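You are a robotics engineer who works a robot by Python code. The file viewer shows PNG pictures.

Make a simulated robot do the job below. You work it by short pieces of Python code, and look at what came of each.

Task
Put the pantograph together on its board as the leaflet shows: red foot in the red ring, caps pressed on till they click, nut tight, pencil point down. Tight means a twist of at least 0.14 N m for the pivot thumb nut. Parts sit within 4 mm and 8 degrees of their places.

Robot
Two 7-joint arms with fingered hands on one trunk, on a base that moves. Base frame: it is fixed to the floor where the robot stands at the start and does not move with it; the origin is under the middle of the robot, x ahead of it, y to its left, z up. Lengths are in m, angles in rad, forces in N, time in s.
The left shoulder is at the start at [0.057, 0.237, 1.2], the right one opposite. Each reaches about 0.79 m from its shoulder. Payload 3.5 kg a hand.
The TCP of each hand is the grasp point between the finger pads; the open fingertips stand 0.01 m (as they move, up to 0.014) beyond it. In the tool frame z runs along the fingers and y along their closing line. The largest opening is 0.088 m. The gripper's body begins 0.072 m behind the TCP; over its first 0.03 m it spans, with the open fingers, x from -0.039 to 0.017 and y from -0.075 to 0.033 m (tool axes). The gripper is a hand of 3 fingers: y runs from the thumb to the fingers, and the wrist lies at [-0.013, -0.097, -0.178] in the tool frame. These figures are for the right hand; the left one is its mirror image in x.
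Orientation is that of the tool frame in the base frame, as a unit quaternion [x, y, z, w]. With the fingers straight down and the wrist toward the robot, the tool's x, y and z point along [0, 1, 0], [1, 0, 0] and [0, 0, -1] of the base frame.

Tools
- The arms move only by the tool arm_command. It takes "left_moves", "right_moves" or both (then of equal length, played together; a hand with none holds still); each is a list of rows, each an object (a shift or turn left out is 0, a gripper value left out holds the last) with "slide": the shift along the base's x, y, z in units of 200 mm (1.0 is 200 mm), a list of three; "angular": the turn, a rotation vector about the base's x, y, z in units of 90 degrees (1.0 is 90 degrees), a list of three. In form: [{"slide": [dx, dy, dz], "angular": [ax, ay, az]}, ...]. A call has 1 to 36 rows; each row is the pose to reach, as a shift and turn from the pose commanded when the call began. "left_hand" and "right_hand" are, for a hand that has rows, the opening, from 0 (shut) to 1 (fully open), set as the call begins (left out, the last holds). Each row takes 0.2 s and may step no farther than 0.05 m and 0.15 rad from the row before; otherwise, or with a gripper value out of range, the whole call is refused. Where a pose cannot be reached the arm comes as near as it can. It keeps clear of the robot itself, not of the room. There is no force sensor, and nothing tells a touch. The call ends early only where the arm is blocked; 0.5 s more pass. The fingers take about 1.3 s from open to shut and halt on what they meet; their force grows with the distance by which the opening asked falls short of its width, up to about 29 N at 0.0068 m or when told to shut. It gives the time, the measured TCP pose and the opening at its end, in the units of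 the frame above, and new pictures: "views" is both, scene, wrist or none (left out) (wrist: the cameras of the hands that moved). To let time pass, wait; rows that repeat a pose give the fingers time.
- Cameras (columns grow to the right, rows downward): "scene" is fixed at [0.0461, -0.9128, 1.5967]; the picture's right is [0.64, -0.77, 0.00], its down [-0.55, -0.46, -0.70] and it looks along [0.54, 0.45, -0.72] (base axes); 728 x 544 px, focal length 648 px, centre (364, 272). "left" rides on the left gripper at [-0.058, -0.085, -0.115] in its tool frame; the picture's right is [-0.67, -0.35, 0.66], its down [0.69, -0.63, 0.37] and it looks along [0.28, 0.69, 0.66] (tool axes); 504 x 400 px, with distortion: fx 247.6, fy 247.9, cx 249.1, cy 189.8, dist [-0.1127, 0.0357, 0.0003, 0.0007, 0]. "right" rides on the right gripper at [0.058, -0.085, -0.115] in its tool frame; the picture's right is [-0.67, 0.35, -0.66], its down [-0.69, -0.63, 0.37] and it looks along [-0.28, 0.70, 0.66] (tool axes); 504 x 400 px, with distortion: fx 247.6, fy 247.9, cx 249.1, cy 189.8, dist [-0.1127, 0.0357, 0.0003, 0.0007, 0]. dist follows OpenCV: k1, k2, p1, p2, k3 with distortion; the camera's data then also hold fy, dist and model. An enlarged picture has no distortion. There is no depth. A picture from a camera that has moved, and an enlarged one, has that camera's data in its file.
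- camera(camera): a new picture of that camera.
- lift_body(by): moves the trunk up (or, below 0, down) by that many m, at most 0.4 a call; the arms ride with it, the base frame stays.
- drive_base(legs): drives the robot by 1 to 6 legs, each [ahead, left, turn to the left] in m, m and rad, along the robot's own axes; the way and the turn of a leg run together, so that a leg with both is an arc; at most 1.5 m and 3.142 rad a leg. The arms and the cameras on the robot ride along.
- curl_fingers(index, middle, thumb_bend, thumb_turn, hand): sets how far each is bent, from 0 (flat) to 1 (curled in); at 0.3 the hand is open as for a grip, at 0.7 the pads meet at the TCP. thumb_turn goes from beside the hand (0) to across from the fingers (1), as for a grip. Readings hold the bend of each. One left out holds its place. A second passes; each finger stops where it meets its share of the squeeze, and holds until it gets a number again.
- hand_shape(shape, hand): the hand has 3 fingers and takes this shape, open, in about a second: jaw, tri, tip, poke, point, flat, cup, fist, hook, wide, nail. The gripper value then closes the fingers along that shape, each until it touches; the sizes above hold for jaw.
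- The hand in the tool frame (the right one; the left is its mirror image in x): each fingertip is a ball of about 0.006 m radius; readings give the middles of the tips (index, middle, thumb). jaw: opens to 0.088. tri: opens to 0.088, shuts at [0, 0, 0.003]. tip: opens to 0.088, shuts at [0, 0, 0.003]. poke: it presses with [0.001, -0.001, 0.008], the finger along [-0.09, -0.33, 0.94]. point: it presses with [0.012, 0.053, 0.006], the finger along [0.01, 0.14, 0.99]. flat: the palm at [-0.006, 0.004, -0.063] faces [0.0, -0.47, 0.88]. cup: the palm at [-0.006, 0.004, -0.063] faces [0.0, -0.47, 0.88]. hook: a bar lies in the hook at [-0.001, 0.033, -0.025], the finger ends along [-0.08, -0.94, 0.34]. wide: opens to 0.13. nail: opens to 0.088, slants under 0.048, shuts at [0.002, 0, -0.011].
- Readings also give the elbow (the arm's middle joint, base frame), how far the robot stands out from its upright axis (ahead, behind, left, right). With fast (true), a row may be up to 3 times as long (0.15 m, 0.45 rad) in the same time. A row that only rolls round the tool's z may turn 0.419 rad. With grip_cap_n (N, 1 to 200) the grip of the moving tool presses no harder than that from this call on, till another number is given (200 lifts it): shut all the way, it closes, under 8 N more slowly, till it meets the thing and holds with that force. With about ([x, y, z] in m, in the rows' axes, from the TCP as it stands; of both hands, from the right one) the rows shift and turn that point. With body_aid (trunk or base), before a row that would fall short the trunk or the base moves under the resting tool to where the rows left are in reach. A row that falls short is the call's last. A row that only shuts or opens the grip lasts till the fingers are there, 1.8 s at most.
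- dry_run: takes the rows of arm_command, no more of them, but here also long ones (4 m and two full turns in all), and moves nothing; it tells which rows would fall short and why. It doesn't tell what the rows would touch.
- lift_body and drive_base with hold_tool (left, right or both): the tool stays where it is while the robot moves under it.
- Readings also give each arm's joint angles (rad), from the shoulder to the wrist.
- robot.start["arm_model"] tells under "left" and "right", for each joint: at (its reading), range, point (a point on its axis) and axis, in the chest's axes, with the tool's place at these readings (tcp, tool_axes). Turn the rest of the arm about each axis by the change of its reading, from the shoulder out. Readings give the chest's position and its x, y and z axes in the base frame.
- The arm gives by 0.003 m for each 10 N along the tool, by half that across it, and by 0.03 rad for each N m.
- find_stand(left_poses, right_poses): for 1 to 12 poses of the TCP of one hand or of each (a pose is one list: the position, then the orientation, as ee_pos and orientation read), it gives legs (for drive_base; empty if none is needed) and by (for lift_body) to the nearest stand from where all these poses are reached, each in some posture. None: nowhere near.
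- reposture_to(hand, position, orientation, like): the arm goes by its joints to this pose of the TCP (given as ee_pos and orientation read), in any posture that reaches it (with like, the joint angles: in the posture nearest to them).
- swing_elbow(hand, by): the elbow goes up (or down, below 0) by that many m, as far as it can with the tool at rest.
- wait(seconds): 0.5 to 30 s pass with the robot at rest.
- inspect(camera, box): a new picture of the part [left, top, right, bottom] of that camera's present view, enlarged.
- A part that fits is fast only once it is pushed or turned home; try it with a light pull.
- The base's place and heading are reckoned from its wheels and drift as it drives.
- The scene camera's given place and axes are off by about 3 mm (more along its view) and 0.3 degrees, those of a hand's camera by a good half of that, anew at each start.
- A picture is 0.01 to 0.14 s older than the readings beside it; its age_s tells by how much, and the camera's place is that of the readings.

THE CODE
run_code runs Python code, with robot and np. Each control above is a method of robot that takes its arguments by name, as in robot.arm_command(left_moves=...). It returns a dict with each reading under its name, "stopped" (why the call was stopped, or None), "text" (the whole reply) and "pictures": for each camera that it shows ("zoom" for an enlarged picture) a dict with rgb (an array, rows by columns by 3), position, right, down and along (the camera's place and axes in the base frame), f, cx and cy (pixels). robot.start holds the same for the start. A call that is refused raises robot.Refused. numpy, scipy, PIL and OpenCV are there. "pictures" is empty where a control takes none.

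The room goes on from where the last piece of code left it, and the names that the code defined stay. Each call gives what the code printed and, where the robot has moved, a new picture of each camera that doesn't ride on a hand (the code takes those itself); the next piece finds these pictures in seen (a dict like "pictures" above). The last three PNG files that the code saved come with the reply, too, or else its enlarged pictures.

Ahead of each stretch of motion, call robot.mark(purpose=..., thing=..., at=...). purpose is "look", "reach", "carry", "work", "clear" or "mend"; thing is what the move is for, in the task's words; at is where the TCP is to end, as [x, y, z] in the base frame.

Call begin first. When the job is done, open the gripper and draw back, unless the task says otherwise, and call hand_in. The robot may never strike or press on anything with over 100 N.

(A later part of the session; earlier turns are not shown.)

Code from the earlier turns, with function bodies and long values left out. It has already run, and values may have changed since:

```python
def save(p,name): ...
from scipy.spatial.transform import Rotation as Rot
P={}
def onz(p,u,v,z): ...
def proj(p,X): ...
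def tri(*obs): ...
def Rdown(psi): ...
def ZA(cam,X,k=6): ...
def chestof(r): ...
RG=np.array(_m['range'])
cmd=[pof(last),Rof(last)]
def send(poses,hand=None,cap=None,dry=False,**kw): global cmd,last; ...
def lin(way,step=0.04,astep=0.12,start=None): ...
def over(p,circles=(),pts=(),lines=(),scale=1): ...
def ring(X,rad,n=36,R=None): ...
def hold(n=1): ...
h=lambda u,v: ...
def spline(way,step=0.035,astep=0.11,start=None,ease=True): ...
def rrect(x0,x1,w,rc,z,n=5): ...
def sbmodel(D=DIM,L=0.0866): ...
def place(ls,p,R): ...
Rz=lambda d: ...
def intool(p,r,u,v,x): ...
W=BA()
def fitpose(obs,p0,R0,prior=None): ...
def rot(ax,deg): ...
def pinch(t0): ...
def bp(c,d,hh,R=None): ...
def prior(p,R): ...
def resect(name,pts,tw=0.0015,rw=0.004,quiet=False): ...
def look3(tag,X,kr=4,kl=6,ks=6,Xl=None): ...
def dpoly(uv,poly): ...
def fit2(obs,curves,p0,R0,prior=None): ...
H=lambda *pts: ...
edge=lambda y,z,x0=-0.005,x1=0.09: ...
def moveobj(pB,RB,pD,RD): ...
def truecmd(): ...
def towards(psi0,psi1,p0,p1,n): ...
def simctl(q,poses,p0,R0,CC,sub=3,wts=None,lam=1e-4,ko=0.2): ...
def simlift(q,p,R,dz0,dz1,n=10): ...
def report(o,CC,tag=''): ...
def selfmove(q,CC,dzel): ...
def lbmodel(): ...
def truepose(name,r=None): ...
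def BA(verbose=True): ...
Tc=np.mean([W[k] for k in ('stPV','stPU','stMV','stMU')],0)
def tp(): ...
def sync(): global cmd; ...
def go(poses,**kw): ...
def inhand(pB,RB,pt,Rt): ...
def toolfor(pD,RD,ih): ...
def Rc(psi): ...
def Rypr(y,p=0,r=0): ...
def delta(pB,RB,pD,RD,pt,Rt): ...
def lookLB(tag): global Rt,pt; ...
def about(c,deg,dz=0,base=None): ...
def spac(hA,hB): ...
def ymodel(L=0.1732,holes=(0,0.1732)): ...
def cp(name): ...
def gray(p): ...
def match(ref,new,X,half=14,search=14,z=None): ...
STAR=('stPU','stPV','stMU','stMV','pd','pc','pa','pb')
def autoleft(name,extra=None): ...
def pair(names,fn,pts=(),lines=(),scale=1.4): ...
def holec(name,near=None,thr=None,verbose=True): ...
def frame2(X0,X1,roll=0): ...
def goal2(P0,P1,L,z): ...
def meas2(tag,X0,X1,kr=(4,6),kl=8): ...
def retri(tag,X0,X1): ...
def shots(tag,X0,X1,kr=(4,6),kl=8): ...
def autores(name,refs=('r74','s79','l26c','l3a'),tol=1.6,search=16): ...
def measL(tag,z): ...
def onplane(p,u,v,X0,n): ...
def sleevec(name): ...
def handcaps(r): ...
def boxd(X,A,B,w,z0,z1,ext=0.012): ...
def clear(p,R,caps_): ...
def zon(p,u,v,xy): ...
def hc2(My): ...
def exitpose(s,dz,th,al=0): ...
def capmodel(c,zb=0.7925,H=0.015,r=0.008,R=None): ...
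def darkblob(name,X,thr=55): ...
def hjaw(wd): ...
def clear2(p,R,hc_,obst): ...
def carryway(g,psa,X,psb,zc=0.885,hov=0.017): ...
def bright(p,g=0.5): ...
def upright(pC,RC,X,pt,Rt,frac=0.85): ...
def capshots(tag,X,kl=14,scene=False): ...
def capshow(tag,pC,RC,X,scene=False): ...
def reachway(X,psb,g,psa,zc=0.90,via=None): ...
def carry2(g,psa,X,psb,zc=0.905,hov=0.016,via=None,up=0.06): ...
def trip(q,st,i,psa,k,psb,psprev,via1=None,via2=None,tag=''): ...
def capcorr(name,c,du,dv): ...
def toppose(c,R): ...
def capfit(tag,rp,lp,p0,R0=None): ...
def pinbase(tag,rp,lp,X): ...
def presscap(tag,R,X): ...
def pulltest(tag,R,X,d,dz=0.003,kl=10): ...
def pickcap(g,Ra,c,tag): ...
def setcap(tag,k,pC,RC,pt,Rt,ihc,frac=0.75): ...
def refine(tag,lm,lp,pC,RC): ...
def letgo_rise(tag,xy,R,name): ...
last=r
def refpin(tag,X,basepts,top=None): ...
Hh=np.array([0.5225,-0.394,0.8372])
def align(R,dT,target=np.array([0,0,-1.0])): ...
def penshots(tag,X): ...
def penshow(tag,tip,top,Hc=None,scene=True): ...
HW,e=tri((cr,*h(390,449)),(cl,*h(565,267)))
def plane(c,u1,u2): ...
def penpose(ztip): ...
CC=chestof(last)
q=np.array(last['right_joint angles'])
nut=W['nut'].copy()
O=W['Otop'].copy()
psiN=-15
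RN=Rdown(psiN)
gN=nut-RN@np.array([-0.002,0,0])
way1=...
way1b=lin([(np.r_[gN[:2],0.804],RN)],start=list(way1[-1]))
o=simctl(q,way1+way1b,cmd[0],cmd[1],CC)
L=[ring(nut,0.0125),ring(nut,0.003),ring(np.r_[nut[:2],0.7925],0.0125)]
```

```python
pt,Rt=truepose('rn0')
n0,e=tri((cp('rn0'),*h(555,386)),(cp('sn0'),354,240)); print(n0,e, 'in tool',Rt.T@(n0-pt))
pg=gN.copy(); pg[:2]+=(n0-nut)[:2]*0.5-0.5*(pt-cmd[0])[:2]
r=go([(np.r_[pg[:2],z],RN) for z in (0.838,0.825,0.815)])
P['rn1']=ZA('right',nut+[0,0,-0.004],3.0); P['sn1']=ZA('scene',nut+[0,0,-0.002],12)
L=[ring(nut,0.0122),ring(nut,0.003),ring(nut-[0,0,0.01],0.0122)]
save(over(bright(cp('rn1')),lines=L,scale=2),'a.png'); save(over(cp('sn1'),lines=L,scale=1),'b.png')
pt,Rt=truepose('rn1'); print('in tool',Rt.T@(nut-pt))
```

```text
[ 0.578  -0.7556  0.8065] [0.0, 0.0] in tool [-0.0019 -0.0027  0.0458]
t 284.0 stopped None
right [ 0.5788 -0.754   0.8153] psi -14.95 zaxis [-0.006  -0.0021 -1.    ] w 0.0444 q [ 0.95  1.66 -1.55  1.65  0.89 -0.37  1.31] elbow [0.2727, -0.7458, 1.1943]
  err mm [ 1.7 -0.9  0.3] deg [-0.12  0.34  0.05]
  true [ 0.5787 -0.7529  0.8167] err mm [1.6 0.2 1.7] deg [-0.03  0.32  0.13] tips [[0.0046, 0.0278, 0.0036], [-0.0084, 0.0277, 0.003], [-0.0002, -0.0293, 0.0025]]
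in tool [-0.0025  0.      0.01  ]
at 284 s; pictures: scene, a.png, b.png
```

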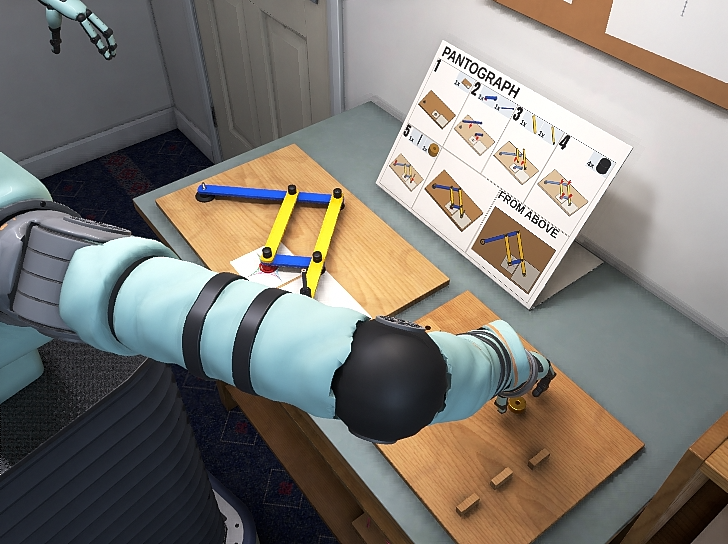

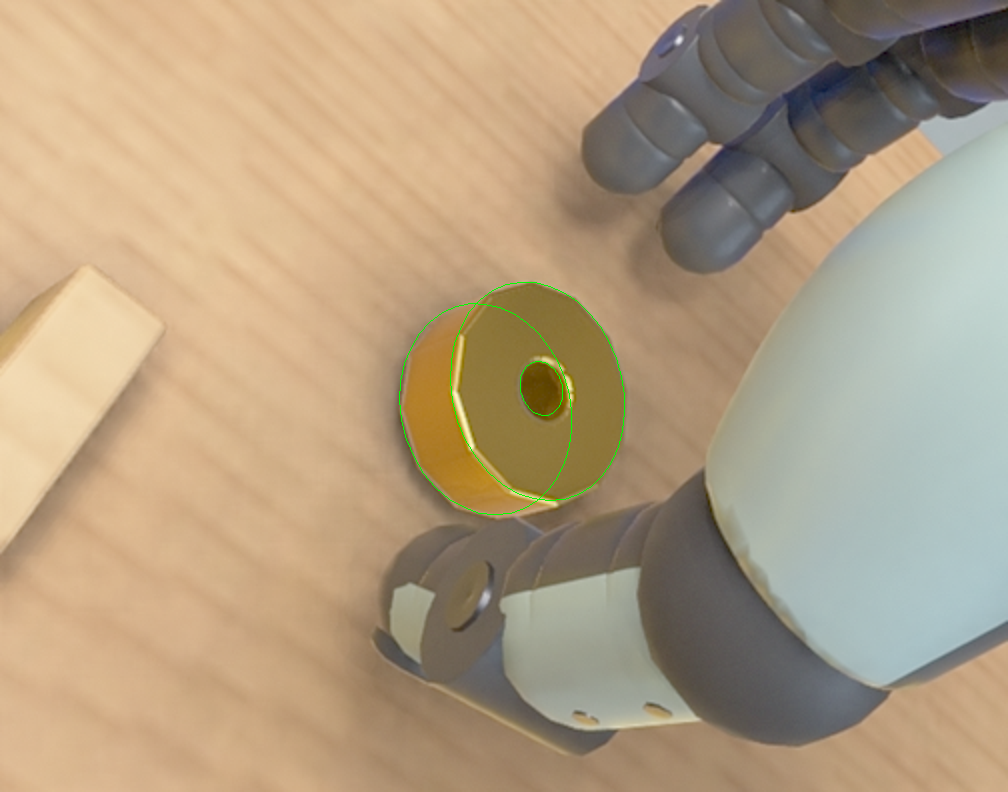

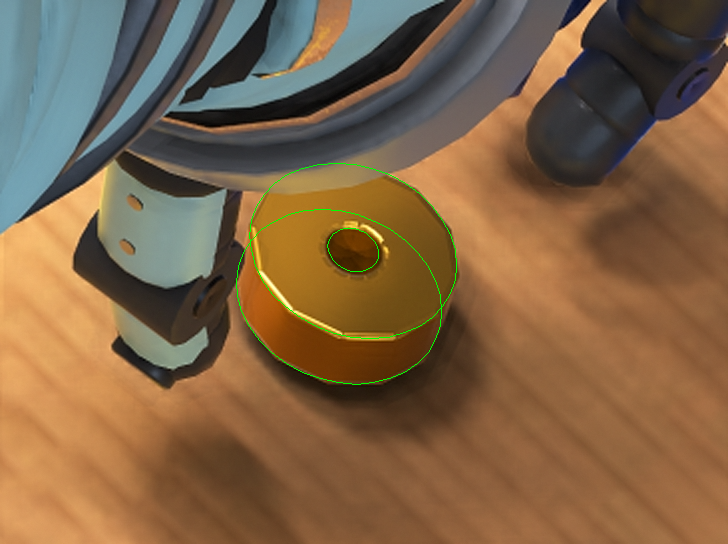

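```python
r=go([(np.r_[pg[:2],z],RN) for z in (0.808,0.8035)])
r=go(hold(1),hand=0.0,cap=10)
P['rn2']=ZA('right',nut+[0,0,-0.004],3.0); P['sn2']=ZA('scene',nut+[0,0,-0.002],12)
save(over(bright(cp('rn2')),lines=L,scale=2),'a.png'); save(over(cp('sn2'),lines=L,scale=1),'b.png')
pt,Rt=truepose('rn2'); print('in tool',Rt.T@(nut-pt))
```

```text
t 284.9 stopped None
right [ 0.5772 -0.7537  0.8028] psi -14.95 zaxis [-0.006  -0.0021 -1.    ] w 0.0444 q [ 0.9   1.63 -1.53  1.63  0.83 -0.36  1.36] elbow [0.2727, -0.7439, 1.1817]
  err mm [ 0.1 -0.6 -0.7] deg [-0.12  0.34  0.05]
  true [ 0.5776 -0.7543  0.8039] err mm [ 0.4 -1.2  0.4] deg [-0.22  0.29  0.1 ] tips [[0.0046, 0.0278, 0.0036], [-0.0084, 0.0277, 0.003], [-0.0002, -0.0293, 0.0025]]
t 286.6 stopped None
right [ 0.5771 -0.7527  0.8051] psi -14.95 zaxis [-0.006  -0.0021 -1.    ] w 0.0156 q [ 0.9   1.63 -1.52  1.63  0.83 -0.36  1.36] elbow [0.2699, -0.7454, 1.1861]
  err mm [-0.   0.4  1.6] deg [-0.12  0.34  0.05]
  true [ 0.5772 -0.7538  0.8036] err mm [ 0.1 -0.7  0.1] deg [-0.19  0.29  0.13] tips [[0.0049, 0.013, 0.0036], [-0.0097, 0.012, 0.0043], [-0.0002, -0.0178, 0.0029]]
in tool [-0.0013  0.0012 -0.003 ]
at 287 s; pictures: scene, a.png, b.png
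```

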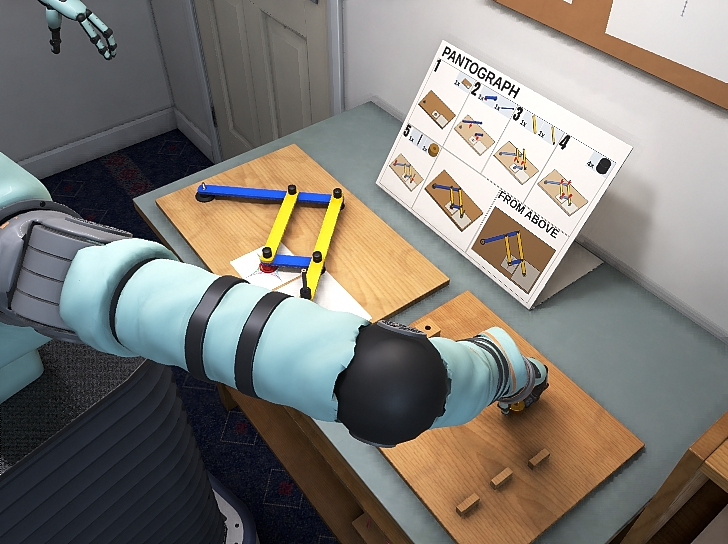

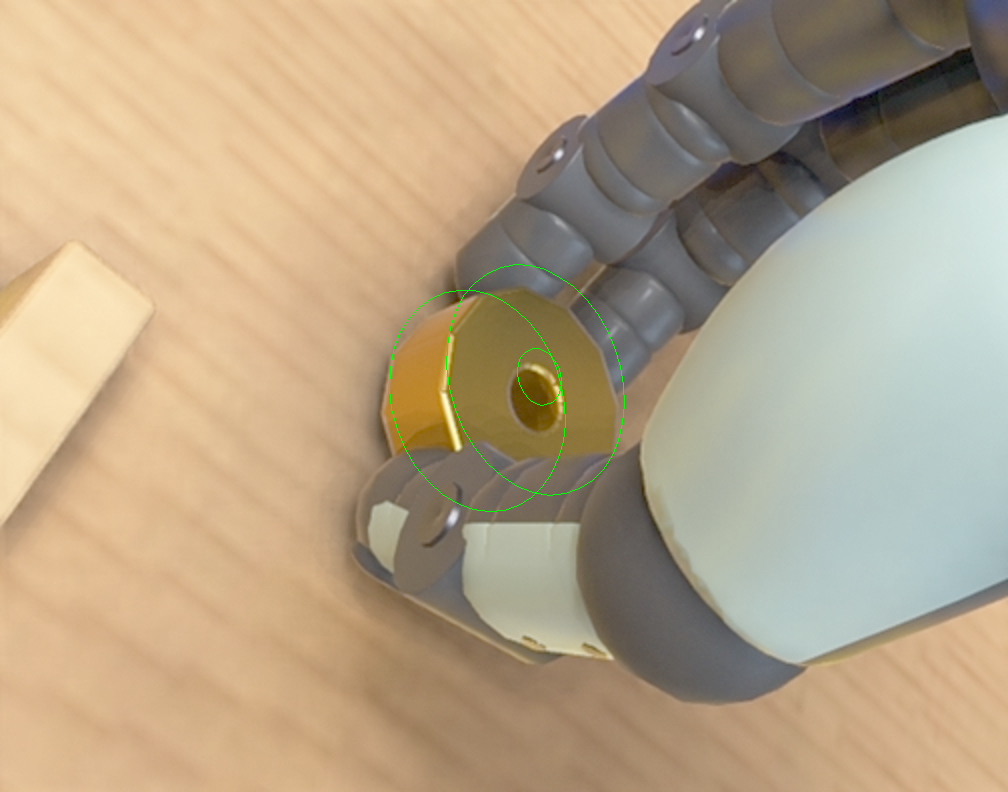

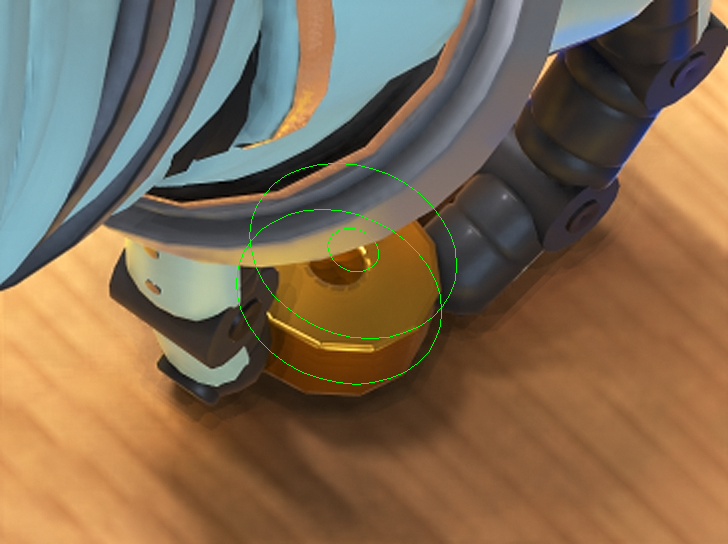

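```python
CC=chestof(last); q=np.array(last['right_joint angles'])
nT=np.array([-0.002,-0.002,-0.003])  # nut top centre in tool (first guess)
def atpiv(psi,z,c=None,xy=None):
    R=Rdown(psi); c=nT if c is None else c; xy=O[:2] if xy is None else xy
    p=np.r_[xy,0]-R@np.r_[c[:2],0]; p[2]=z; return (p,R)
def carry(psiE):
    return spline([(cmd[0]+[0,0,0.02],RN,0.01),(cmd[0]+[0.005,0.03,0.07],Rdown(-10)),(np.array([0.63,-0.45,0.94]),Rdown(0.35*psiE)),(np.array([0.63,-0.2,0.915]),Rdown(0.78*psiE)),atpiv(psiE,0.853)],step=0.04,astep=0.13)
for psiE in (110,125,140,155):
    way=carry(psiE)
    o=simctl(q,way,cmd[0],cmd[1],CC); report(o,CC,'carry %d n=%d'%(psiE,len(way)))
    q2=o[-1][0]
    w2=[atpiv(psiE,0.83)]+[atpiv(a,0.83) for a in np.arange(psiE,-41,-10)]
    o2=simctl(q2,w2,way[-1][0],way[-1][1],CC)
    if psiE in(125,140):
        for a,oo in zip([psiE]+list(np.arange(psiE,-41,-10)),o2): print('   ',a,np.round(oo[0],2),round(oo[1],4))
print(RG)
```

```text
carry 110 n=22 end [ 1.47  0.01 -1.27  0.72  2.26 -1.24 -0.8 ] maxerr 0.000 minmarg [1.49 0.41 0.99 0.54 0.6  1.62 1.66] maxstep 0.26 elbow z min 1.09
carry 125 n=23 end [ 1.57 -0.24 -1.21  0.17  2.5  -1.58 -1.17] maxerr 0.003 minmarg [1.4  0.16 0.99 0.13 0.37 1.28 1.66] maxstep 0.59 elbow z min 1.10
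    125 [ 1.53 -0.27 -1.23  0.13  2.49 -1.55 -1.22] 0.0075
    125 [ 1.53 -0.27 -1.24  0.13  2.5  -1.55 -1.23] 0.0075
    115 [ 1.55 -0.31 -1.24  0.03  2.5  -1.47 -1.16] 0.0045
    105 [ 1.54 -0.31 -1.26  0.03  2.48 -1.39 -1.05] 0.0159
    95 [ 1.54 -0.32 -1.29  0.03  2.45 -1.3  -0.92] 0.0271
    85 [ 1.54 -0.33 -1.33  0.03  2.4  -1.21 -0.77] 0.0377
    75 [ 1.55 -0.35 -1.38  0.03  2.35 -1.13 -0.59] 0.0474
    65 [ 1.56 -0.37 -1.45  0.03  2.27 -1.06 -0.36] 0.0556
    55 [ 1.57 -0.4  -1.54  0.03  2.19 -1.01 -0.1 ] 0.0618
    45 [ 1.58 -0.4  -1.58  0.03  2.14 -1.    0.12] 0.0668
    35 [ 1.59 -0.4  -1.58  0.03  2.04 -1.01  0.34] 0.0718
    25 [ 1.59 -0.4  -1.58  0.03  1.97 -1.04  0.57] 0.0764
    15 [ 1.6  -0.4  -1.57  0.03  1.9  -1.1   0.8 ] 0.0807
    5 [ 1.61 -0.4  -1.54  0.03  1.83 -1.16  1.02] 0.0845
    -5 [ 1.62 -0.4  -1.47  0.03  1.74 -1.25  1.24] 0.0877
    -15 [ 1.63 -0.4  -1.47  0.03  1.73 -1.33  1.45] 0.0903
    -25 [ 1.63 -0.4  -1.46  0.03  1.74 -1.43  1.66] 0.0922
    -35 [ 1.64 -0.4  -1.45  0.03  1.76 -1.53  1.86] 0.0935
carry 140 n=24 end [ 1.56 -0.17 -1.29  0.32  2.58 -1.69 -1.25] maxerr 0.023 minmarg [1.4  0.23 0.99 0.29 0.27 1.15 1.66] maxstep 0.47 elbow z min 1.10
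    140 [ 1.51 -0.18 -1.32  0.32  2.58 -1.67 -1.29] 0.0104
    140 [ 1.52 -0.18 -1.33  0.32  2.59 -1.67 -1.29] 0.0105
    130 [ 1.55 -0.31 -1.3   0.03  2.63 -1.67 -1.29] 0.0019
    120 [ 1.54 -0.3  -1.32  0.03  2.61 -1.58 -1.19] 0.0123
    110 [ 1.54 -0.3  -1.33  0.03  2.6  -1.49 -1.09] 0.0238
    100 [ 1.54 -0.31 -1.36  0.03  2.57 -1.4  -0.97] 0.0352
    90 [ 1.54 -0.32 -1.39  0.03  2.53 -1.32 -0.83] 0.0463
    80 [ 1.54 -0.33 -1.43  0.03  2.48 -1.23 -0.67] 0.0567
    70 [ 1.55 -0.35 -1.49  0.03  2.42 -1.15 -0.47] 0.0659
    60 [ 1.57 -0.38 -1.57  0.03  2.34 -1.09 -0.23] 0.0734
    50 [ 1.58 -0.4  -1.62  0.03  2.23 -1.06  0.03] 0.0786
    40 [ 1.58 -0.4  -1.58  0.03  2.1  -1.07  0.25] 0.0831
    30 [ 1.59 -0.4  -1.58  0.03  2.02 -1.09  0.47] 0.0871
    20 [ 1.6  -0.4  -1.57  0.03  1.96 -1.13  0.7 ] 0.0906
    10 [ 1.61 -0.4  -1.57  0.03  1.9  -1.19  0.93] 0.0934
    0 [ 1.61 -0.4  -1.48  0.03  1.78 -1.27  1.15] 0.0955
    -10 [ 1.62 -0.4  -1.48  0.03  1.77 -1.35  1.36] 0.0969
    -20 [ 1.63 -0.4  -1.48  0.03  1.78 -1.44  1.57] 0.0976
    -30 [ 1.64 -0.4  -1.46  0.03  1.78 -1.54  1.78] 0.0976
    -40 [ 1.64 -0.4  -1.44  0.03  1.81 -1.64  1.99] 0.0968
carry 155 n=26 end [ 1.58 -0.16 -1.36  0.35  2.67 -1.81 -1.38] maxerr 0.039 minmarg [1.38 0.24 0.99 0.32 0.18 1.01 1.63] maxstep 0.40 elbow z min 1.11
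[[-1.1519  2.9671]
 [-0.4014  2.5656]
 [-2.5656  2.5656]
 [ 0.0349  2.5133]
 [-2.8623  2.8623]
 [-2.8623  2.8623]
 [-3.002   3.002 ]]
at 287 s; pictures: none, as the robot has not moved
```

```python
pl=cmd[0]+[0.02,0.1,0.14]
for dx,dy in ((0,0.12),(0,0.17),(0,0.22),(0,0.27),(0,0.32),(-0.04,0.22),(-0.04,0.3)):
    xy=O[:2]-[dx,dy]
    for psiE in (130,150):
        way=spline([(cmd[0]+[0,0,0.02],RN,0.01),(cmd[0]+[0.005,0.03,0.07],Rdown(-10)),(np.array([0.62,(xy[1]-0.755)/2,0.94]),Rdown(0.45*psiE)),atpiv(psiE,0.853,xy=xy)],step=0.04,astep=0.13)
        o=simctl(q,way,cmd[0],cmd[1],CC); q2=o[-1][0]
        A_=list(np.arange(psiE,-61,-10))
        o2=simctl(q2,[atpiv(psiE,0.83,xy=xy)]+[atpiv(a,0.83,xy=xy) for a in A_],way[-1][0],way[-1][1],CC)[1:]
        marg=[min(np.minimum(oo[0]-RG[:,0],RG[:,1]-oo[0])) for oo in o2]
        ok=[a for a,oo,m in zip(A_,o2,marg) if oo[1]<0.001 and m>0.06]
        print(dx,dy,psiE,'carry err %.4f'%max(x[1] for x in o),'q',np.round(q2,2),'ok',(max(ok),min(ok),len(ok)) if ok else None,'q@0',np.round(o2[A_.index(0)][0],2))
sc=robot.camera(camera='scene')['pictures']['scene']; P['stab']=sc
c=cp('stab')
for u in ((133,200),(200,292),(300,402),(415,540)): print('table edge',onz(c,*u,0.78))
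for u in ((222,408),(255,535),(245,505)): print('floor',onz(c,*u,0.0))
print(last['text'][-420:])
```

```text
0 0.12 130 carry err 0.0000 q [ 1.43  0.32 -1.35  0.99  2.5  -1.48 -1.07] ok (np.int64(130), np.int64(-30), 17) q@0 [ 1.47  0.35 -1.58  1.62  1.15 -1.61  2.27]
0 0.12 150 carry err 0.0000 q [ 1.49  0.16 -1.36  0.7   2.67 -1.83 -1.3 ] ok (np.int64(150), np.int64(-30), 19) q@0 [ 1.53  0.34 -1.66  1.62  1.18 -1.54  2.3 ]
0 0.17 130 carry err 0.0000 q [ 1.4   0.48 -1.36  1.14  2.51 -1.47 -1.09] ok (np.int64(130), np.int64(-30), 17) q@0 [ 1.35  0.5  -1.5   1.76  1.09 -1.65  2.21]
0 0.17 150 carry err 0.0000 q [ 1.45  0.34 -1.38  0.92  2.66 -1.79 -1.3 ] ok (np.int64(150), np.int64(-30), 19) q@0 [ 1.38  0.5  -1.54  1.76  1.09 -1.63  2.23]
0 0.22 130 carry err 0.0000 q [ 1.37  0.61 -1.37  1.24  2.54 -1.48 -1.13] ok (np.int64(130), np.int64(-30), 17) q@0 [ 1.26  0.65 -1.44  1.88  1.03 -1.64  2.14]
0 0.22 150 carry err 0.0000 q [ 1.41  0.49 -1.39  1.06  2.66 -1.79 -1.32] ok (np.int64(150), np.int64(-30), 19) q@0 [ 1.27  0.65 -1.45  1.88  1.03 -1.63  2.15]
0 0.27 130 carry err 0.0000 q [ 1.34  0.74 -1.37  1.3   2.57 -1.51 -1.18] ok (np.int64(130), np.int64(-40), 18) q@0 [ 1.19  0.8  -1.4   1.96  0.98 -1.58  2.05]
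0 0.27 150 carry err 0.0000 q [ 1.38  0.62 -1.39  1.15  2.67 -1.81 -1.35] ok (np.int64(150), np.int64(-40), 20) q@0 [ 1.18  0.8  -1.39  1.96  0.98 -1.58  2.05]
0 0.32 130 carry err 0.0000 q [ 1.31  0.85 -1.37  1.33  2.6  -1.56 -1.24] ok (np.int64(130), np.int64(-40), 18) q@0 [ 1.13  0.95 -1.37  2.02  0.94 -1.47  1.96]
0 0.32 150 carry err 0.0000 q [ 1.35  0.74 -1.39  1.2   2.69 -1.84 -1.4 ] ok (np.int64(150), np.int64(-40), 20) q@0 [ 1.11  0.95 -1.35  2.02  0.94 -1.48  1.95]
-0.04 0.22 130 carry err 0.0000 q [ 1.4   0.49 -1.35  0.95  2.62 -1.63 -1.21] ok (np.int64(130), np.int64(-40), 18) q@0 [ 1.42  0.64 -1.59  1.72  1.06 -1.41  2.09]
-0.04 0.22 150 carry err 0.0000 q [ 1.45  0.34 -1.38  0.68  2.75 -1.97 -1.41] ok (np.int64(150), np.int64(-40), 20) q@0 [ 1.46  0.63 -1.64  1.72  1.07 -1.38  2.11]
-0.04 0.3 130 carry err 0.0000 q [ 1.36  0.68 -1.36  1.05  2.67 -1.67 -1.28] ok (np.int64(130), np.int64(-50), 19) q@0 [ 1.31  0.87 -1.52  1.85  0.98 -1.33  1.95]
-0.04 0.3 150 carry err 0.0000 q [ 1.4   0.56 -1.39  0.86  2.76 -1.98 -1.45] ok (np.int64(150), np.int64(-50), 21) q@0 [ 1.32  0.87 -1.53  1.85  0.98 -1.33  1.96]
table edge [0.5171 0.0728 0.78  ]
table edge [ 0.4407 -0.2198  0.78  ]
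table edge [ 0.3914 -0.5033  0.78  ]
table edge [ 0.3375 -0.7546  0.78  ]
floor [0.5648 0.0459 0.    ]
floor [ 0.3737 -0.2918  0.    ]
floor [ 0.4104 -0.2163  0.    ]
les: [0.904, 1.634, -1.525, 1.634, 0.831, -0.365, 1.361]
right_elbow: [0.2699, -0.7454, 1.1861]
right joints allow a turn about the tool's z of: [1.745, -0.175]
trunk travel left (down, up): [-0.242, 0.213]
robot x, y, heading: [0.1274, -0.2179, -0.0]
stands out: [0.492, 0.264, 0.6, 0.599]
chest position: [0.1393, -0.2172, 1.1656]
chest axes: [[0.9925, -0.0019, -0.1226], [0.0019, 1.0, 0.0], [0.1226, -0.0003, 0.9925]]
at 287 s; pictures: none, as the robot has not moved
```

```python
for u in ((10,200),(100,165),(180,135),(210,172)): print('wall foot',onz(c,*u,0.0))
print('table far corner',onz(c,372,102,0.78))
robot.mark(purpose='carry',thing='pivot thumb nut',at=[0.606,-0.045,0.83])
way=spline([(cmd[0]+[0,0,0.02],RN,0.01),(cmd[0]+[0.005,0.025,0.07],Rdown(-8)),(np.array([0.625,-0.58,0.94]),Rdown(22))],step=0.04,astep=0.13)
o=simctl(q,way,cmd[0],cmd[1],CC); report(o,CC,'n=%d'%len(way))
way2=spline([(np.array([0.63,-0.4,0.92]),Rdown(85)),atpiv(140,0.853,xy=O[:2]-[0,0.2])],step=0.04,astep=0.14,start=list(way[-1]))
o2=simctl(o[-1][0],way2,way[-1][0],way[-1][1],CC); report(o2,CC,'n=%d'%len(way2))
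send(way,dry=True)
```

```text
wall foot [0.6635 1.3781 0.    ]
wall foot [1.0176 1.305  0.    ]
wall foot [1.3666 1.2251 0.    ]
wall foot [1.2757 0.9231 0.    ]
table far corner [ 1.1008 -0.0587  0.78  ]
n=8 end [ 1.34  1.66 -1.51  1.9   1.69 -0.62  0.39] maxerr 0.000 minmarg [1.62 0.77 0.96 0.61 1.18 2.24 1.66] maxstep 0.23 elbow z min 1.19
n=15 end [ 1.39  0.5  -1.35  1.11  2.59 -1.65 -1.2 ] maxerr 0.000 minmarg [1.58 0.9  1.07 0.63 0.28 1.21 1.8 ] maxstep 0.18 elbow z min 1.10
8 every row is in reach
right fingertips at the last pose, as now bent (base frame): [[0.634, -0.571, 0.936], [0.64, -0.585, 0.937], [0.608, -0.587, 0.938]]
at 287 s; pictures: scene
```

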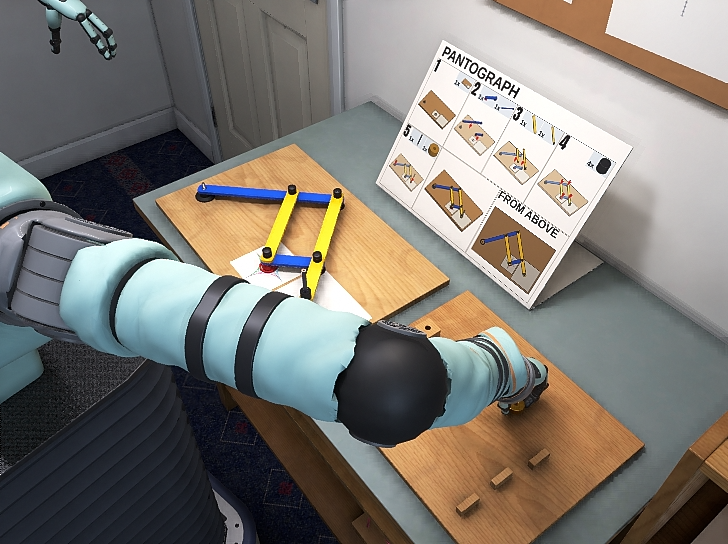

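```python
r=go(way)
pt,Rt=tp()
P['rn3']=ZA('right',pt,4.0)
Lh=[ring(nT,0.0122)@Rt.T+pt,ring(nT+[0,0,0.01],0.0122)@Rt.T+pt,ring(nT,0.003)@Rt.T+pt]
save(over(bright(cp('rn3')),lines=Lh,scale=2),'a.png')
```

```text
t 288.7 stopped None
right [ 0.6226 -0.5776  0.9415] psi 22.02 zaxis [-0.0006 -0.0044 -1.    ] w 0.0154 q [ 1.33  1.66 -1.51  1.92  1.65 -0.62  0.42] elbow [0.2892, -0.7329, 1.2312]
  err mm [-2.4  2.4  1.5] deg [-0.25  0.03  0.02]
  true [ 0.6247 -0.5774  0.9421] err mm [-0.3  2.6  2.1] deg [-0.25 -0.01 -0.03] tips [[0.0047, 0.0122, 0.0029], [-0.0094, 0.0132, 0.0041], [0.0003, -0.0161, 0.0028]]
at 289 s; pictures: scene, a.png
```

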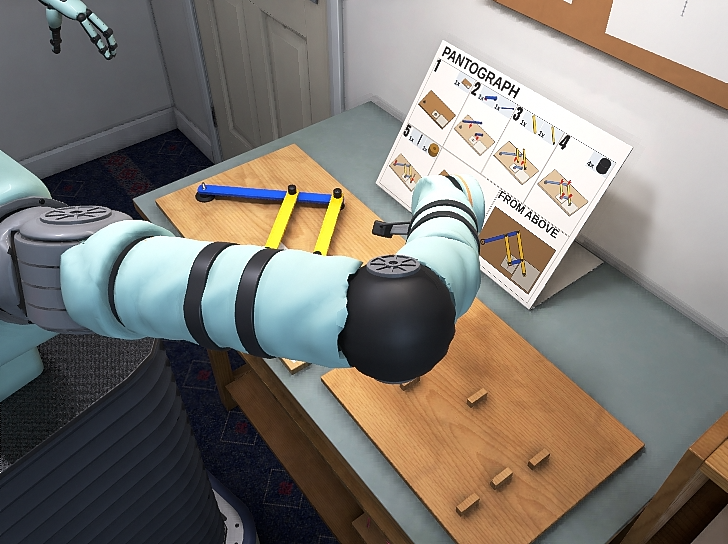

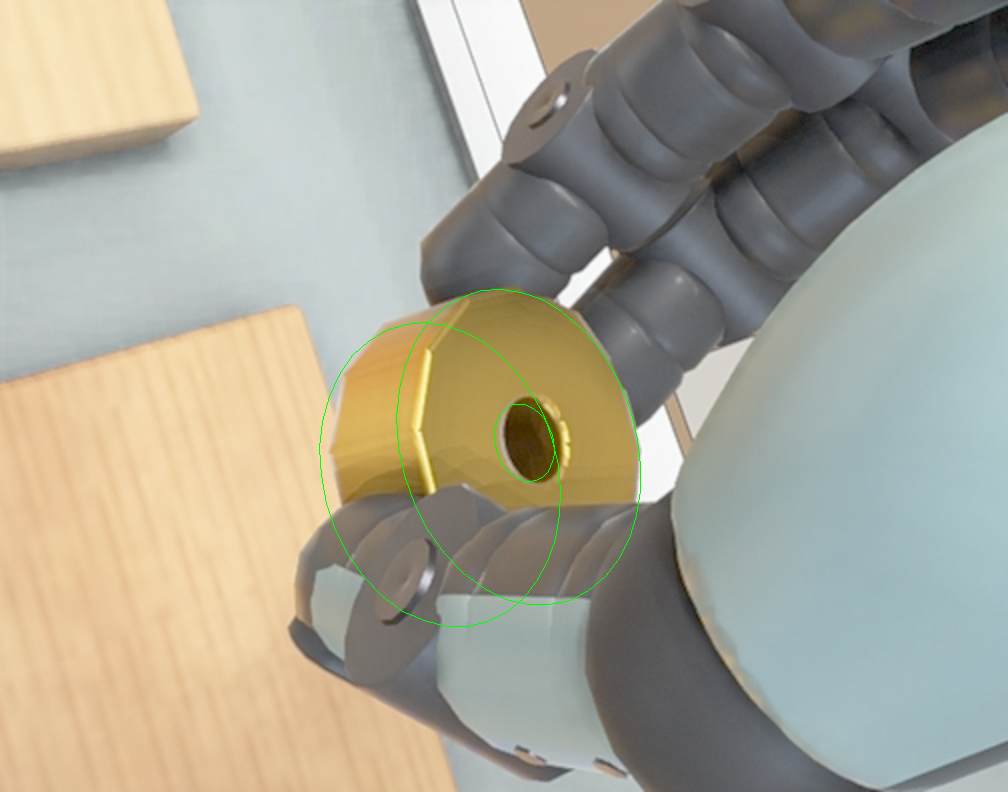

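```python
before=dict(last)
r=robot.drive_base(legs=[[0,0.2,0]])
print(r['text'])
def basepose(r_): return np.array(r_['robot x, y, heading'],float)
b0,b1=basepose(before),basepose(r); print(b0,b1)
dR=Rz(np.degrees(b1[2]-b0[2])); print(dR)
newp=np.r_[b1[:2],0]+dR@(cmd[0]-np.r_[b0[:2],0])
print('cmd est',newp,'reading',r['right_ee_pos'],'old err',np.array(before['right_ee_pos'])-cmd[0])
cmd[0]=newp; cmd[1]=dR@cmd[1]; last=r
```

```text
time: 290.1
left_ee_pos: [0.5479, 0.3555, 1.0488]
left_orientation: [0.966, 0.26, 0.0, 0.001]
left_grip_width: 0.0877
left_shape: jaw
left_bend: [0.3, 0.3, 0.3, 0.97]
left_fingertips: [[-0.0051, 0.0495, 0.0028], [0.0089, 0.0505, 0.0027], [-0.0002, -0.0499, 0.0008]]
left_joint angles: [0.353, 1.477, 0.075, 1.861, 2.424, -1.614, -0.148]
left_elbow: [0.2451, 0.5168, 1.1461]
right_ee_pos: [0.6231, -0.375, 0.9422]
right_orientation: [0.559, 0.829, -0.003, 0.004]
right_grip_width: 0.0159
right_shape: jaw
right_bend: [0.65, 0.64, 0.62, 1.0]
right_fingertips: [[0.0047, 0.0122, 0.0029], [-0.0101, 0.0129, 0.0029], [0.0003, -0.0161, 0.0028]]
right_joint angles: [1.325, 1.658, -1.506, 1.909, 1.656, -0.613, 0.41]
right_elbow: [0.2917, -0.5351, 1.2302]
trunk travel left (down, up): [-0.243, 0.211]
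robot x, y, heading: [0.1277, -0.0212, 0.004]
stands out: [0.543, 0.264, 0.608, 0.581]
chest position: [0.1373, -0.0095, 1.1666]
chest axes: [[0.9926, -0.0007, -0.1211], [-0.0002, 1.0, -0.0076], [0.1211, 0.0076, 0.9926]]
[ 0.1274 -0.2179 -0.    ] [ 0.1277 -0.0212  0.004 ]
[[ 1.    -0.004  0.   ]
 [ 0.004  1.     0.   ]
 [ 0.     0.     1.   ]]
cmd est [ 0.6267 -0.3813  0.94  ] reading [0.6231, -0.375, 0.9422] old err [-0.0024  0.0024  0.0015]
at 290 s; pictures: scene
```

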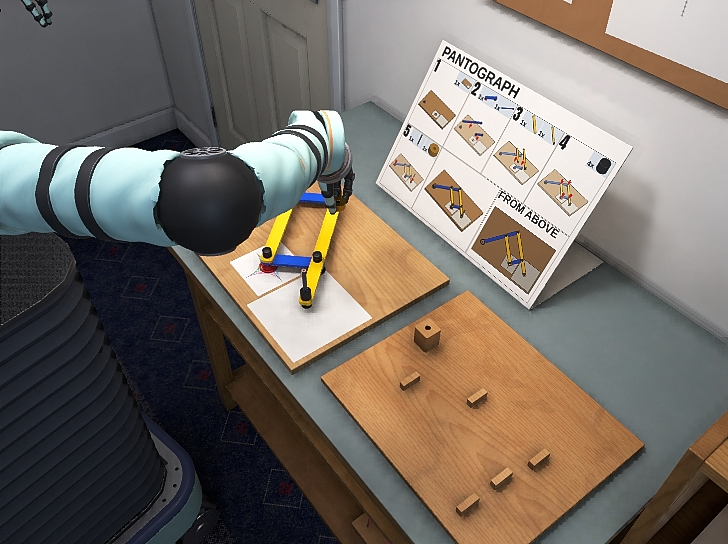

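```python
pt,Rt=tp(); print(pt,np.array(last['right_ee_pos']))
P['lq0']=robot.camera(camera='left')['pictures']['left']
P['lq1']=ZA('left',np.array([0.58,-0.17,0.81]),2.2)
P['rq1']=ZA('right',np.array([0.58,-0.2,0.81]),1.5)
marks=[ring(O,0.003),ring(np.r_[Tc[:2],0.7958],0.017)]+[ring(W[k],0.001) for k in W if k.startswith('st') or k in('pa','pb','pc','pd')]
save(over(bright(cp('lq1')),lines=marks,scale=2),'a.png'); save(over(bright(cp('rq1')),lines=marks,scale=2),'b.png')
print({k:np.round(v,4).tolist() for k,v in W.items()}); print(STAR)
```

```text
[ 0.6233 -0.3739  0.9425] [ 0.6231 -0.375   0.9422]
{'Osh': [0.6063, -0.0452, 0.8098], 'Otop': [0.6062, -0.0451, 0.8284], 'lbA': [0.6488, -0.6811, 0.8224], 'lbB': [0.6701, -0.5971, 0.8271], 'lyB': [0.4596, -0.8313, 0.8123], 'lyC': [0.5011, -0.6629, 0.8123], 'lyP': [0.5221, -0.5786, 0.8278], 'pa': [0.6099, -0.2417, 0.7956], 'pb': [0.586, -0.3388, 0.7956], 'pc': [0.4891, -0.3151, 0.7956], 'pd': [0.513, -0.2177, 0.7956], 'pen': [0.593, -0.5858, 0.8839], 'sbC': [0.408, -0.7467, 0.8263], 'sbT': [0.4285, -0.6625, 0.8263], 'stMU': [0.5067, -0.2676, 0.7956], 'stMV': [0.5389, -0.3209, 0.7956], 'stPU': [0.5919, -0.2887, 0.7956], 'stPV': [0.5599, -0.2357, 0.7956], 'sy1': [0.5589, -0.6802, 0.8123], 'sy2': [0.5173, -0.8485, 0.8123], 'tipI3': [0.4447, -0.7053, 0.8412], 'tipM3': [0.441, -0.7188, 0.8419], 'trayFar': [0.7294, -0.5734, 0.7907], 'sbT2': [0.5219, -0.3667, 0.8296], 'tick9': [0.5144, -0.2704, 0.7955], 'tick7': [0.5422, -0.3045, 0.7955], 'tPV9': [0.558, -0.2407, 0.7955], 'Tp': [0.5496, -0.2778, 0.8298], 'Cp': [0.5961, -0.3516, 0.8298], 'lbH': [0.6075, -0.8482, 0.7992], 'nut': [0.5781, -0.7554, 0.8066], 'Ap': [0.699, -0.1913, 0.8298], 'Bp': [0.7468, -0.2643, 0.8298]}
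('stPU', 'stPV', 'stMU', 'stMV', 'pd', 'pc', 'pa', 'pb')
at 290 s; pictures: a.png, b.png
```

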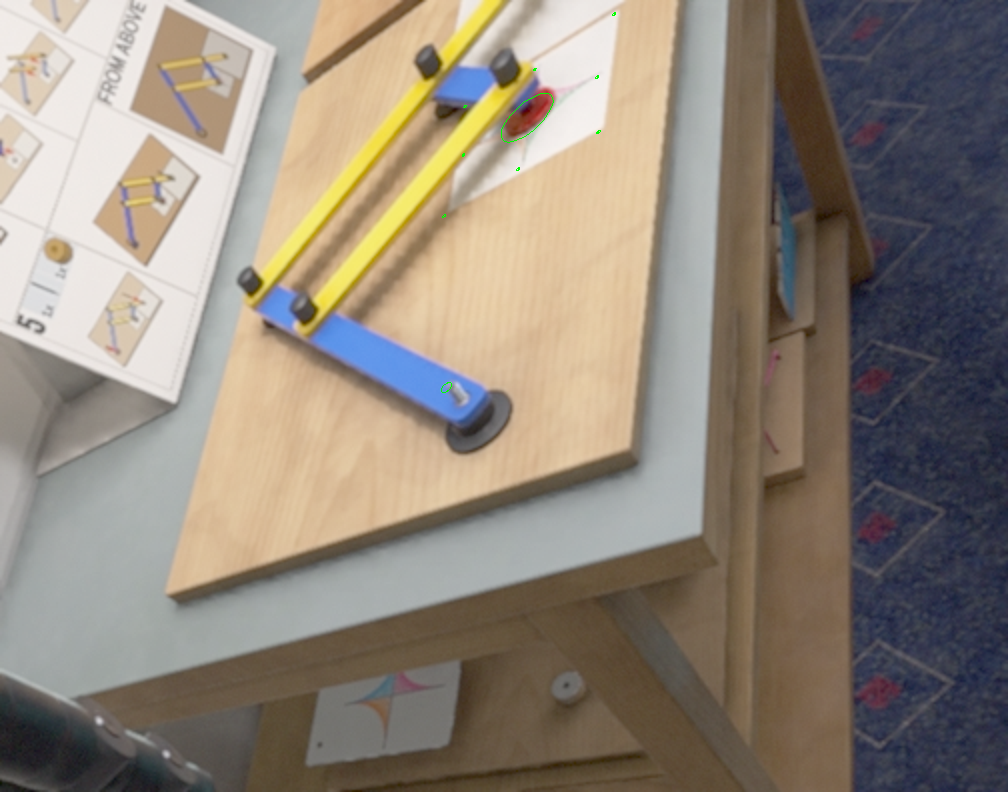

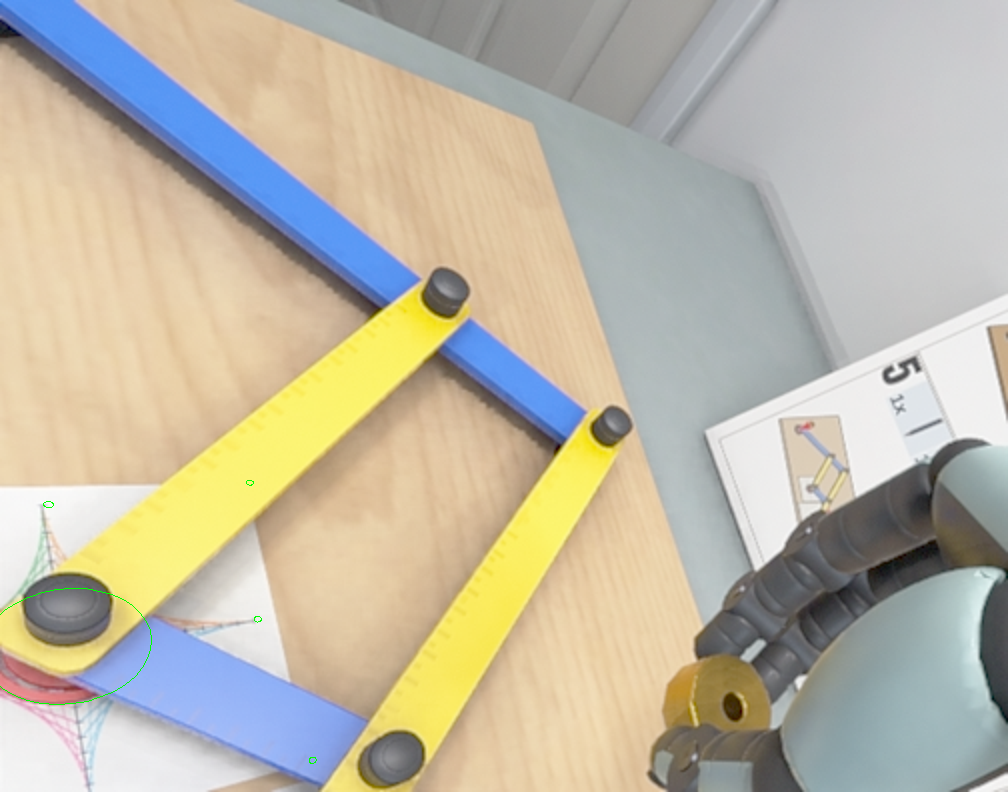

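```python
P['rn4']=ZA('right',pt+Rt@np.array([-0.002,-0.001,0.001]),7.0)
save(over(bright(cp('rn4'),0.8),scale=2),'a.png')
P['rn1z']=P['rn1']
save(over(bright(cp('rn1'),0.8),scale=2),'b.png')
```

```text
at 290 s; pictures: a.png, b.png
```

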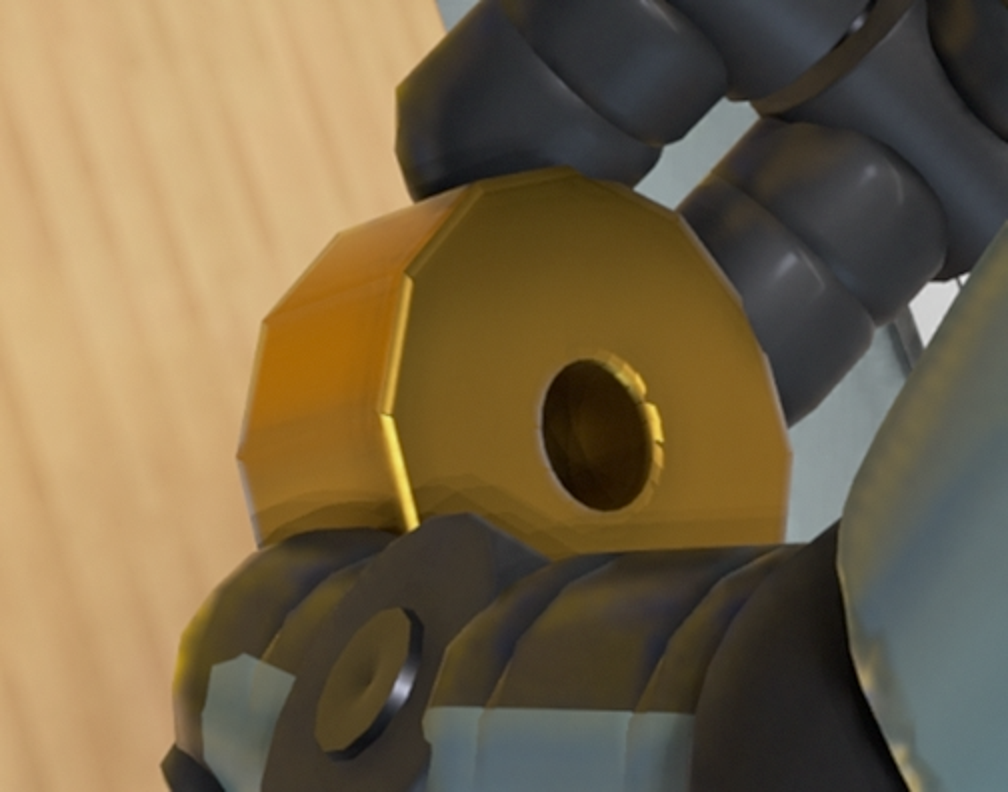

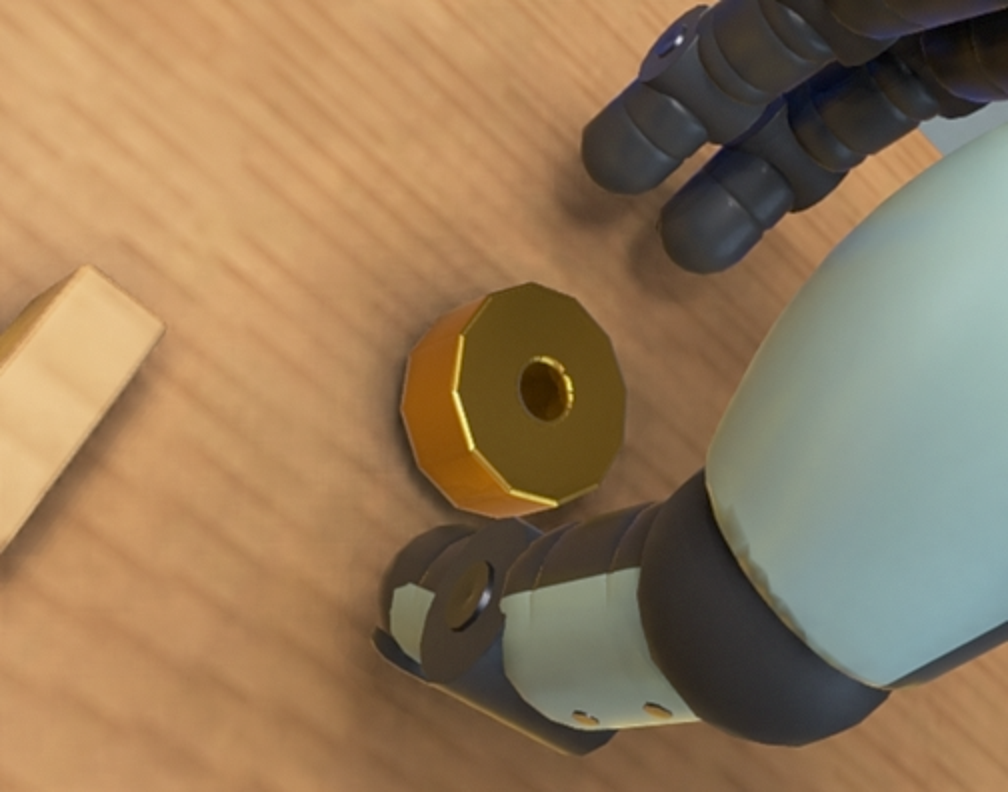

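```python
from scipy.optimize import least_squares
def nutv(k,lvl,Rr,hh):
    a=-np.radians(30)*k
    return np.array([Rr*np.cos(a),Rr*np.sin(a),-hh*lvl])
obs1=[(k,0,u) for k,u in enumerate([(492,294),(532,283),(577,297),(611,342),(627,396),(622,448),(597,490),(556,505),(511,490),(472,449),(456,391),(461,335)])]
obs1+=[(k,1,u) for k,u in zip((0,11,10,9,8,7),[(442,318),(412,356),(401,410),(417,465),(456,505),(500,518)])]
c1=cp('rn1')
def f1(x):
    R_=Rz(np.degrees(x[2])); return np.concatenate([np.ravel(proj(c1,np.r_[x[:2],0.8063]+R_@nutv(k,l,x[3],x[4])))-np.array(h(*u)) for k,l,u in obs1])
s=min((least_squares(f1,[0.578,-0.7555,a,0.012,0.01],x_scale=[.001,.001,.1,.001,.001]) for a in (0,1.5,3,4.5)),key=lambda s:s.cost); print(s.x,np.abs(s.fun).max())
NR,NH=s.x[3],s.x[4]
def nutfit(views,p0,yaw0=None):
    def f(x):
        R_=Rot.from_rotvec([x[3],x[4],0]).as_matrix()@Rz(np.degrees(x[5])); out=[]
        for c_,obs in views:
            for k,l,u in obs:
                X=x[:3]+(R_@nutv(k,l,NR,NH) if k is not None else R_@np.array([0,0,-l]))
                out.append(np.ravel(proj(c_,X))-np.array(h(*u)))
        return np.concatenate(out)
    s=min((least_squares(f,np.r_[p0,0,0,a],x_scale=[.001]*3+[.1]*3) for a in ((0,1.5,3,4.5) if yaw0 is None else (yaw0,))),key=lambda s:s.cost)
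    x=s.x; R_=Rot.from_rotvec([x[3],x[4],0]).as_matrix()@Rz(np.degrees(x[5]))
    print('nut top',x[:3],'axis',R_[:,2],'tilt %.1f'%np.degrees(np.arccos(R_[2,2])),'yaw %.1f'%np.degrees(x[5]),'res',np.abs(s.fun).max().round(1))
    return x[:3],R_
obs4=[(0,0,(472,185)),(1,0,(570,168)),(2,0,(680,214)),(4,0,(792,452)),(10,0,(385,413)),(11,0,(408,275)),(0,1,(337,234)),(11,1,(263,322)),(10,1,(238,457)),(None,0,(601,432))]
pt,Rt=truepose('rn4')
pN,RNn=nutfit([(cp('rn4'),obs4)],pt)
print('in tool',Rt.T@(pN-pt),Rt.T@RNn[:,2])
def nutlines(p,R_):
    top=np.array([p+R_@nutv(k,0,NR,NH) for k in range(13)]); bot=np.array([p+R_@nutv(k,1,NR,NH) for k in range(13)])
    return [top,bot,ring(np.zeros(3),0.003)@R_.T+p]
save(over(bright(cp('rn4'),0.8),lines=nutlines(pN,RNn),scale=2),'a.png')
```

```text
[ 0.578  -0.7561  4.0584 -0.0123  0.0102] 2.341308466030739
nut top [ 0.6249 -0.3771  0.9439] axis [ 0.0123 -0.0355  0.9993] tilt 2.2 yaw -92.5 res 3.7
in tool [-0.0036  0.0002 -0.0013] [-0.0464 -0.003  -0.9989]
at 290 s; pictures: a.png
```

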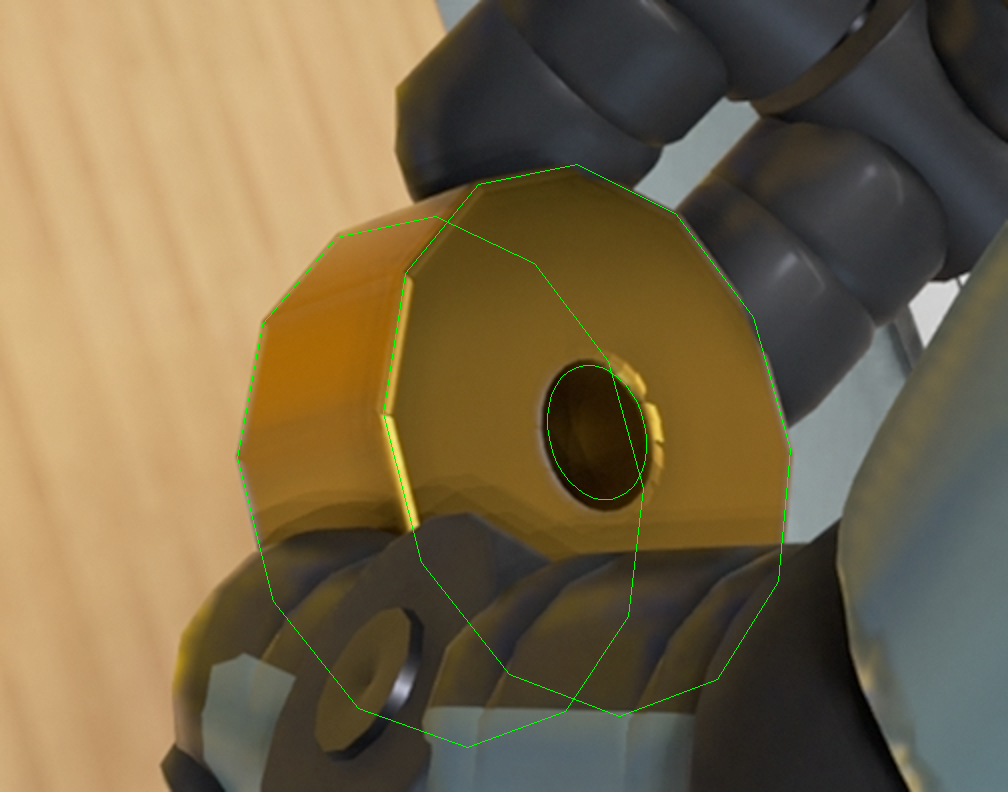

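```python
nT=Rt.T@(pN-pt); aT=-(Rt.T@RNn[:,2])   # aT: the nut's downward axis in tool
nB=nT+0.014*aT
On=O+np.array([-0.0015,0,0])
psi0=140
R0n=align(Rdown(psi0),aT)
p0n=On+[0,0,0.011]-R0n@nB
way=spline([(np.array([0.63,-0.2,0.92]),Rdown(85)),(p0n,R0n)],step=0.04,astep=0.14)
CC=chestof(last); q=np.array(last['right_joint angles'])
o=simctl(q,way,cmd[0],cmd[1],CC); report(o,CC,'n=%d'%len(way)); print(p0n)
send(way,dry=True)
robot.mark(purpose='carry',thing='pivot thumb nut',at=[float(p0n[0]),float(p0n[1]),0.835])
r=go(way)
def nutshots(tag,X,kr=3.5):
    P['l'+tag]=ZA('left',X,12); P['r'+tag]=ZA('right',X,kr); P['s'+tag]=ZA('scene',X,14)
    return truepose('r'+tag)
def nutshow(tag,p,R_,Op=None,scene=False):
    Op=On if Op is None else Op
    L=nutlines(p,R_)+[ring(Op,0.003),ring(np.r_[Op[:2],0.8158],0.003)]
    save(over(bright(cp('r'+tag),0.8),lines=L,scale=2),'a.png'); save(over(bright(cp('l'+tag),0.8),lines=L,scale=2),'b.png')
    if scene: save(over(cp('s'+tag),lines=L,scale=1),'c.png')
RNT=Rt.T@RNn
pt,Rt=nutshots('n5',On+[0,0,0.008])
nutshow('n5',pt+Rt@nT,Rt@RNT,scene=True)
```

```text
n=15 end [ 1.36  0.54 -1.33  1.18  2.54 -1.58 -1.23] maxerr 0.000 minmarg [1.6  0.94 1.08 0.62 0.33 1.28 1.77] maxstep 0.18 elbow z min 1.10
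[ 0.6026 -0.048   0.8519]
15 every row is in reach
right fingertips at the last pose, as now bent (base frame): [[0.586, -0.042, 0.85], [0.595, -0.03, 0.85], [0.611, -0.056, 0.85]]
t 294.1 stopped None
right [ 0.5964 -0.0448  0.8529] psi 139.68 zaxis [ 0.0377  0.0329 -0.9987] w 0.0148 q [ 1.35  0.54 -1.32  1.21  2.5  -1.57 -1.21] elbow [0.4787, -0.3163, 1.0995]
  err mm [-6.2  3.2  1. ] deg [-0.03 -0.31 -0.31]
  true [ 0.5974 -0.0441  0.8529] err mm [-5.2  3.9  1. ] deg [ 0.15 -0.3  -0.41] tips [[0.0047, 0.0122, 0.0029], [-0.0101, 0.0129, 0.0029], [0.0003, -0.0161, 0.0028]]
at 294 s; pictures: scene, a.png, b.png, c.png
```

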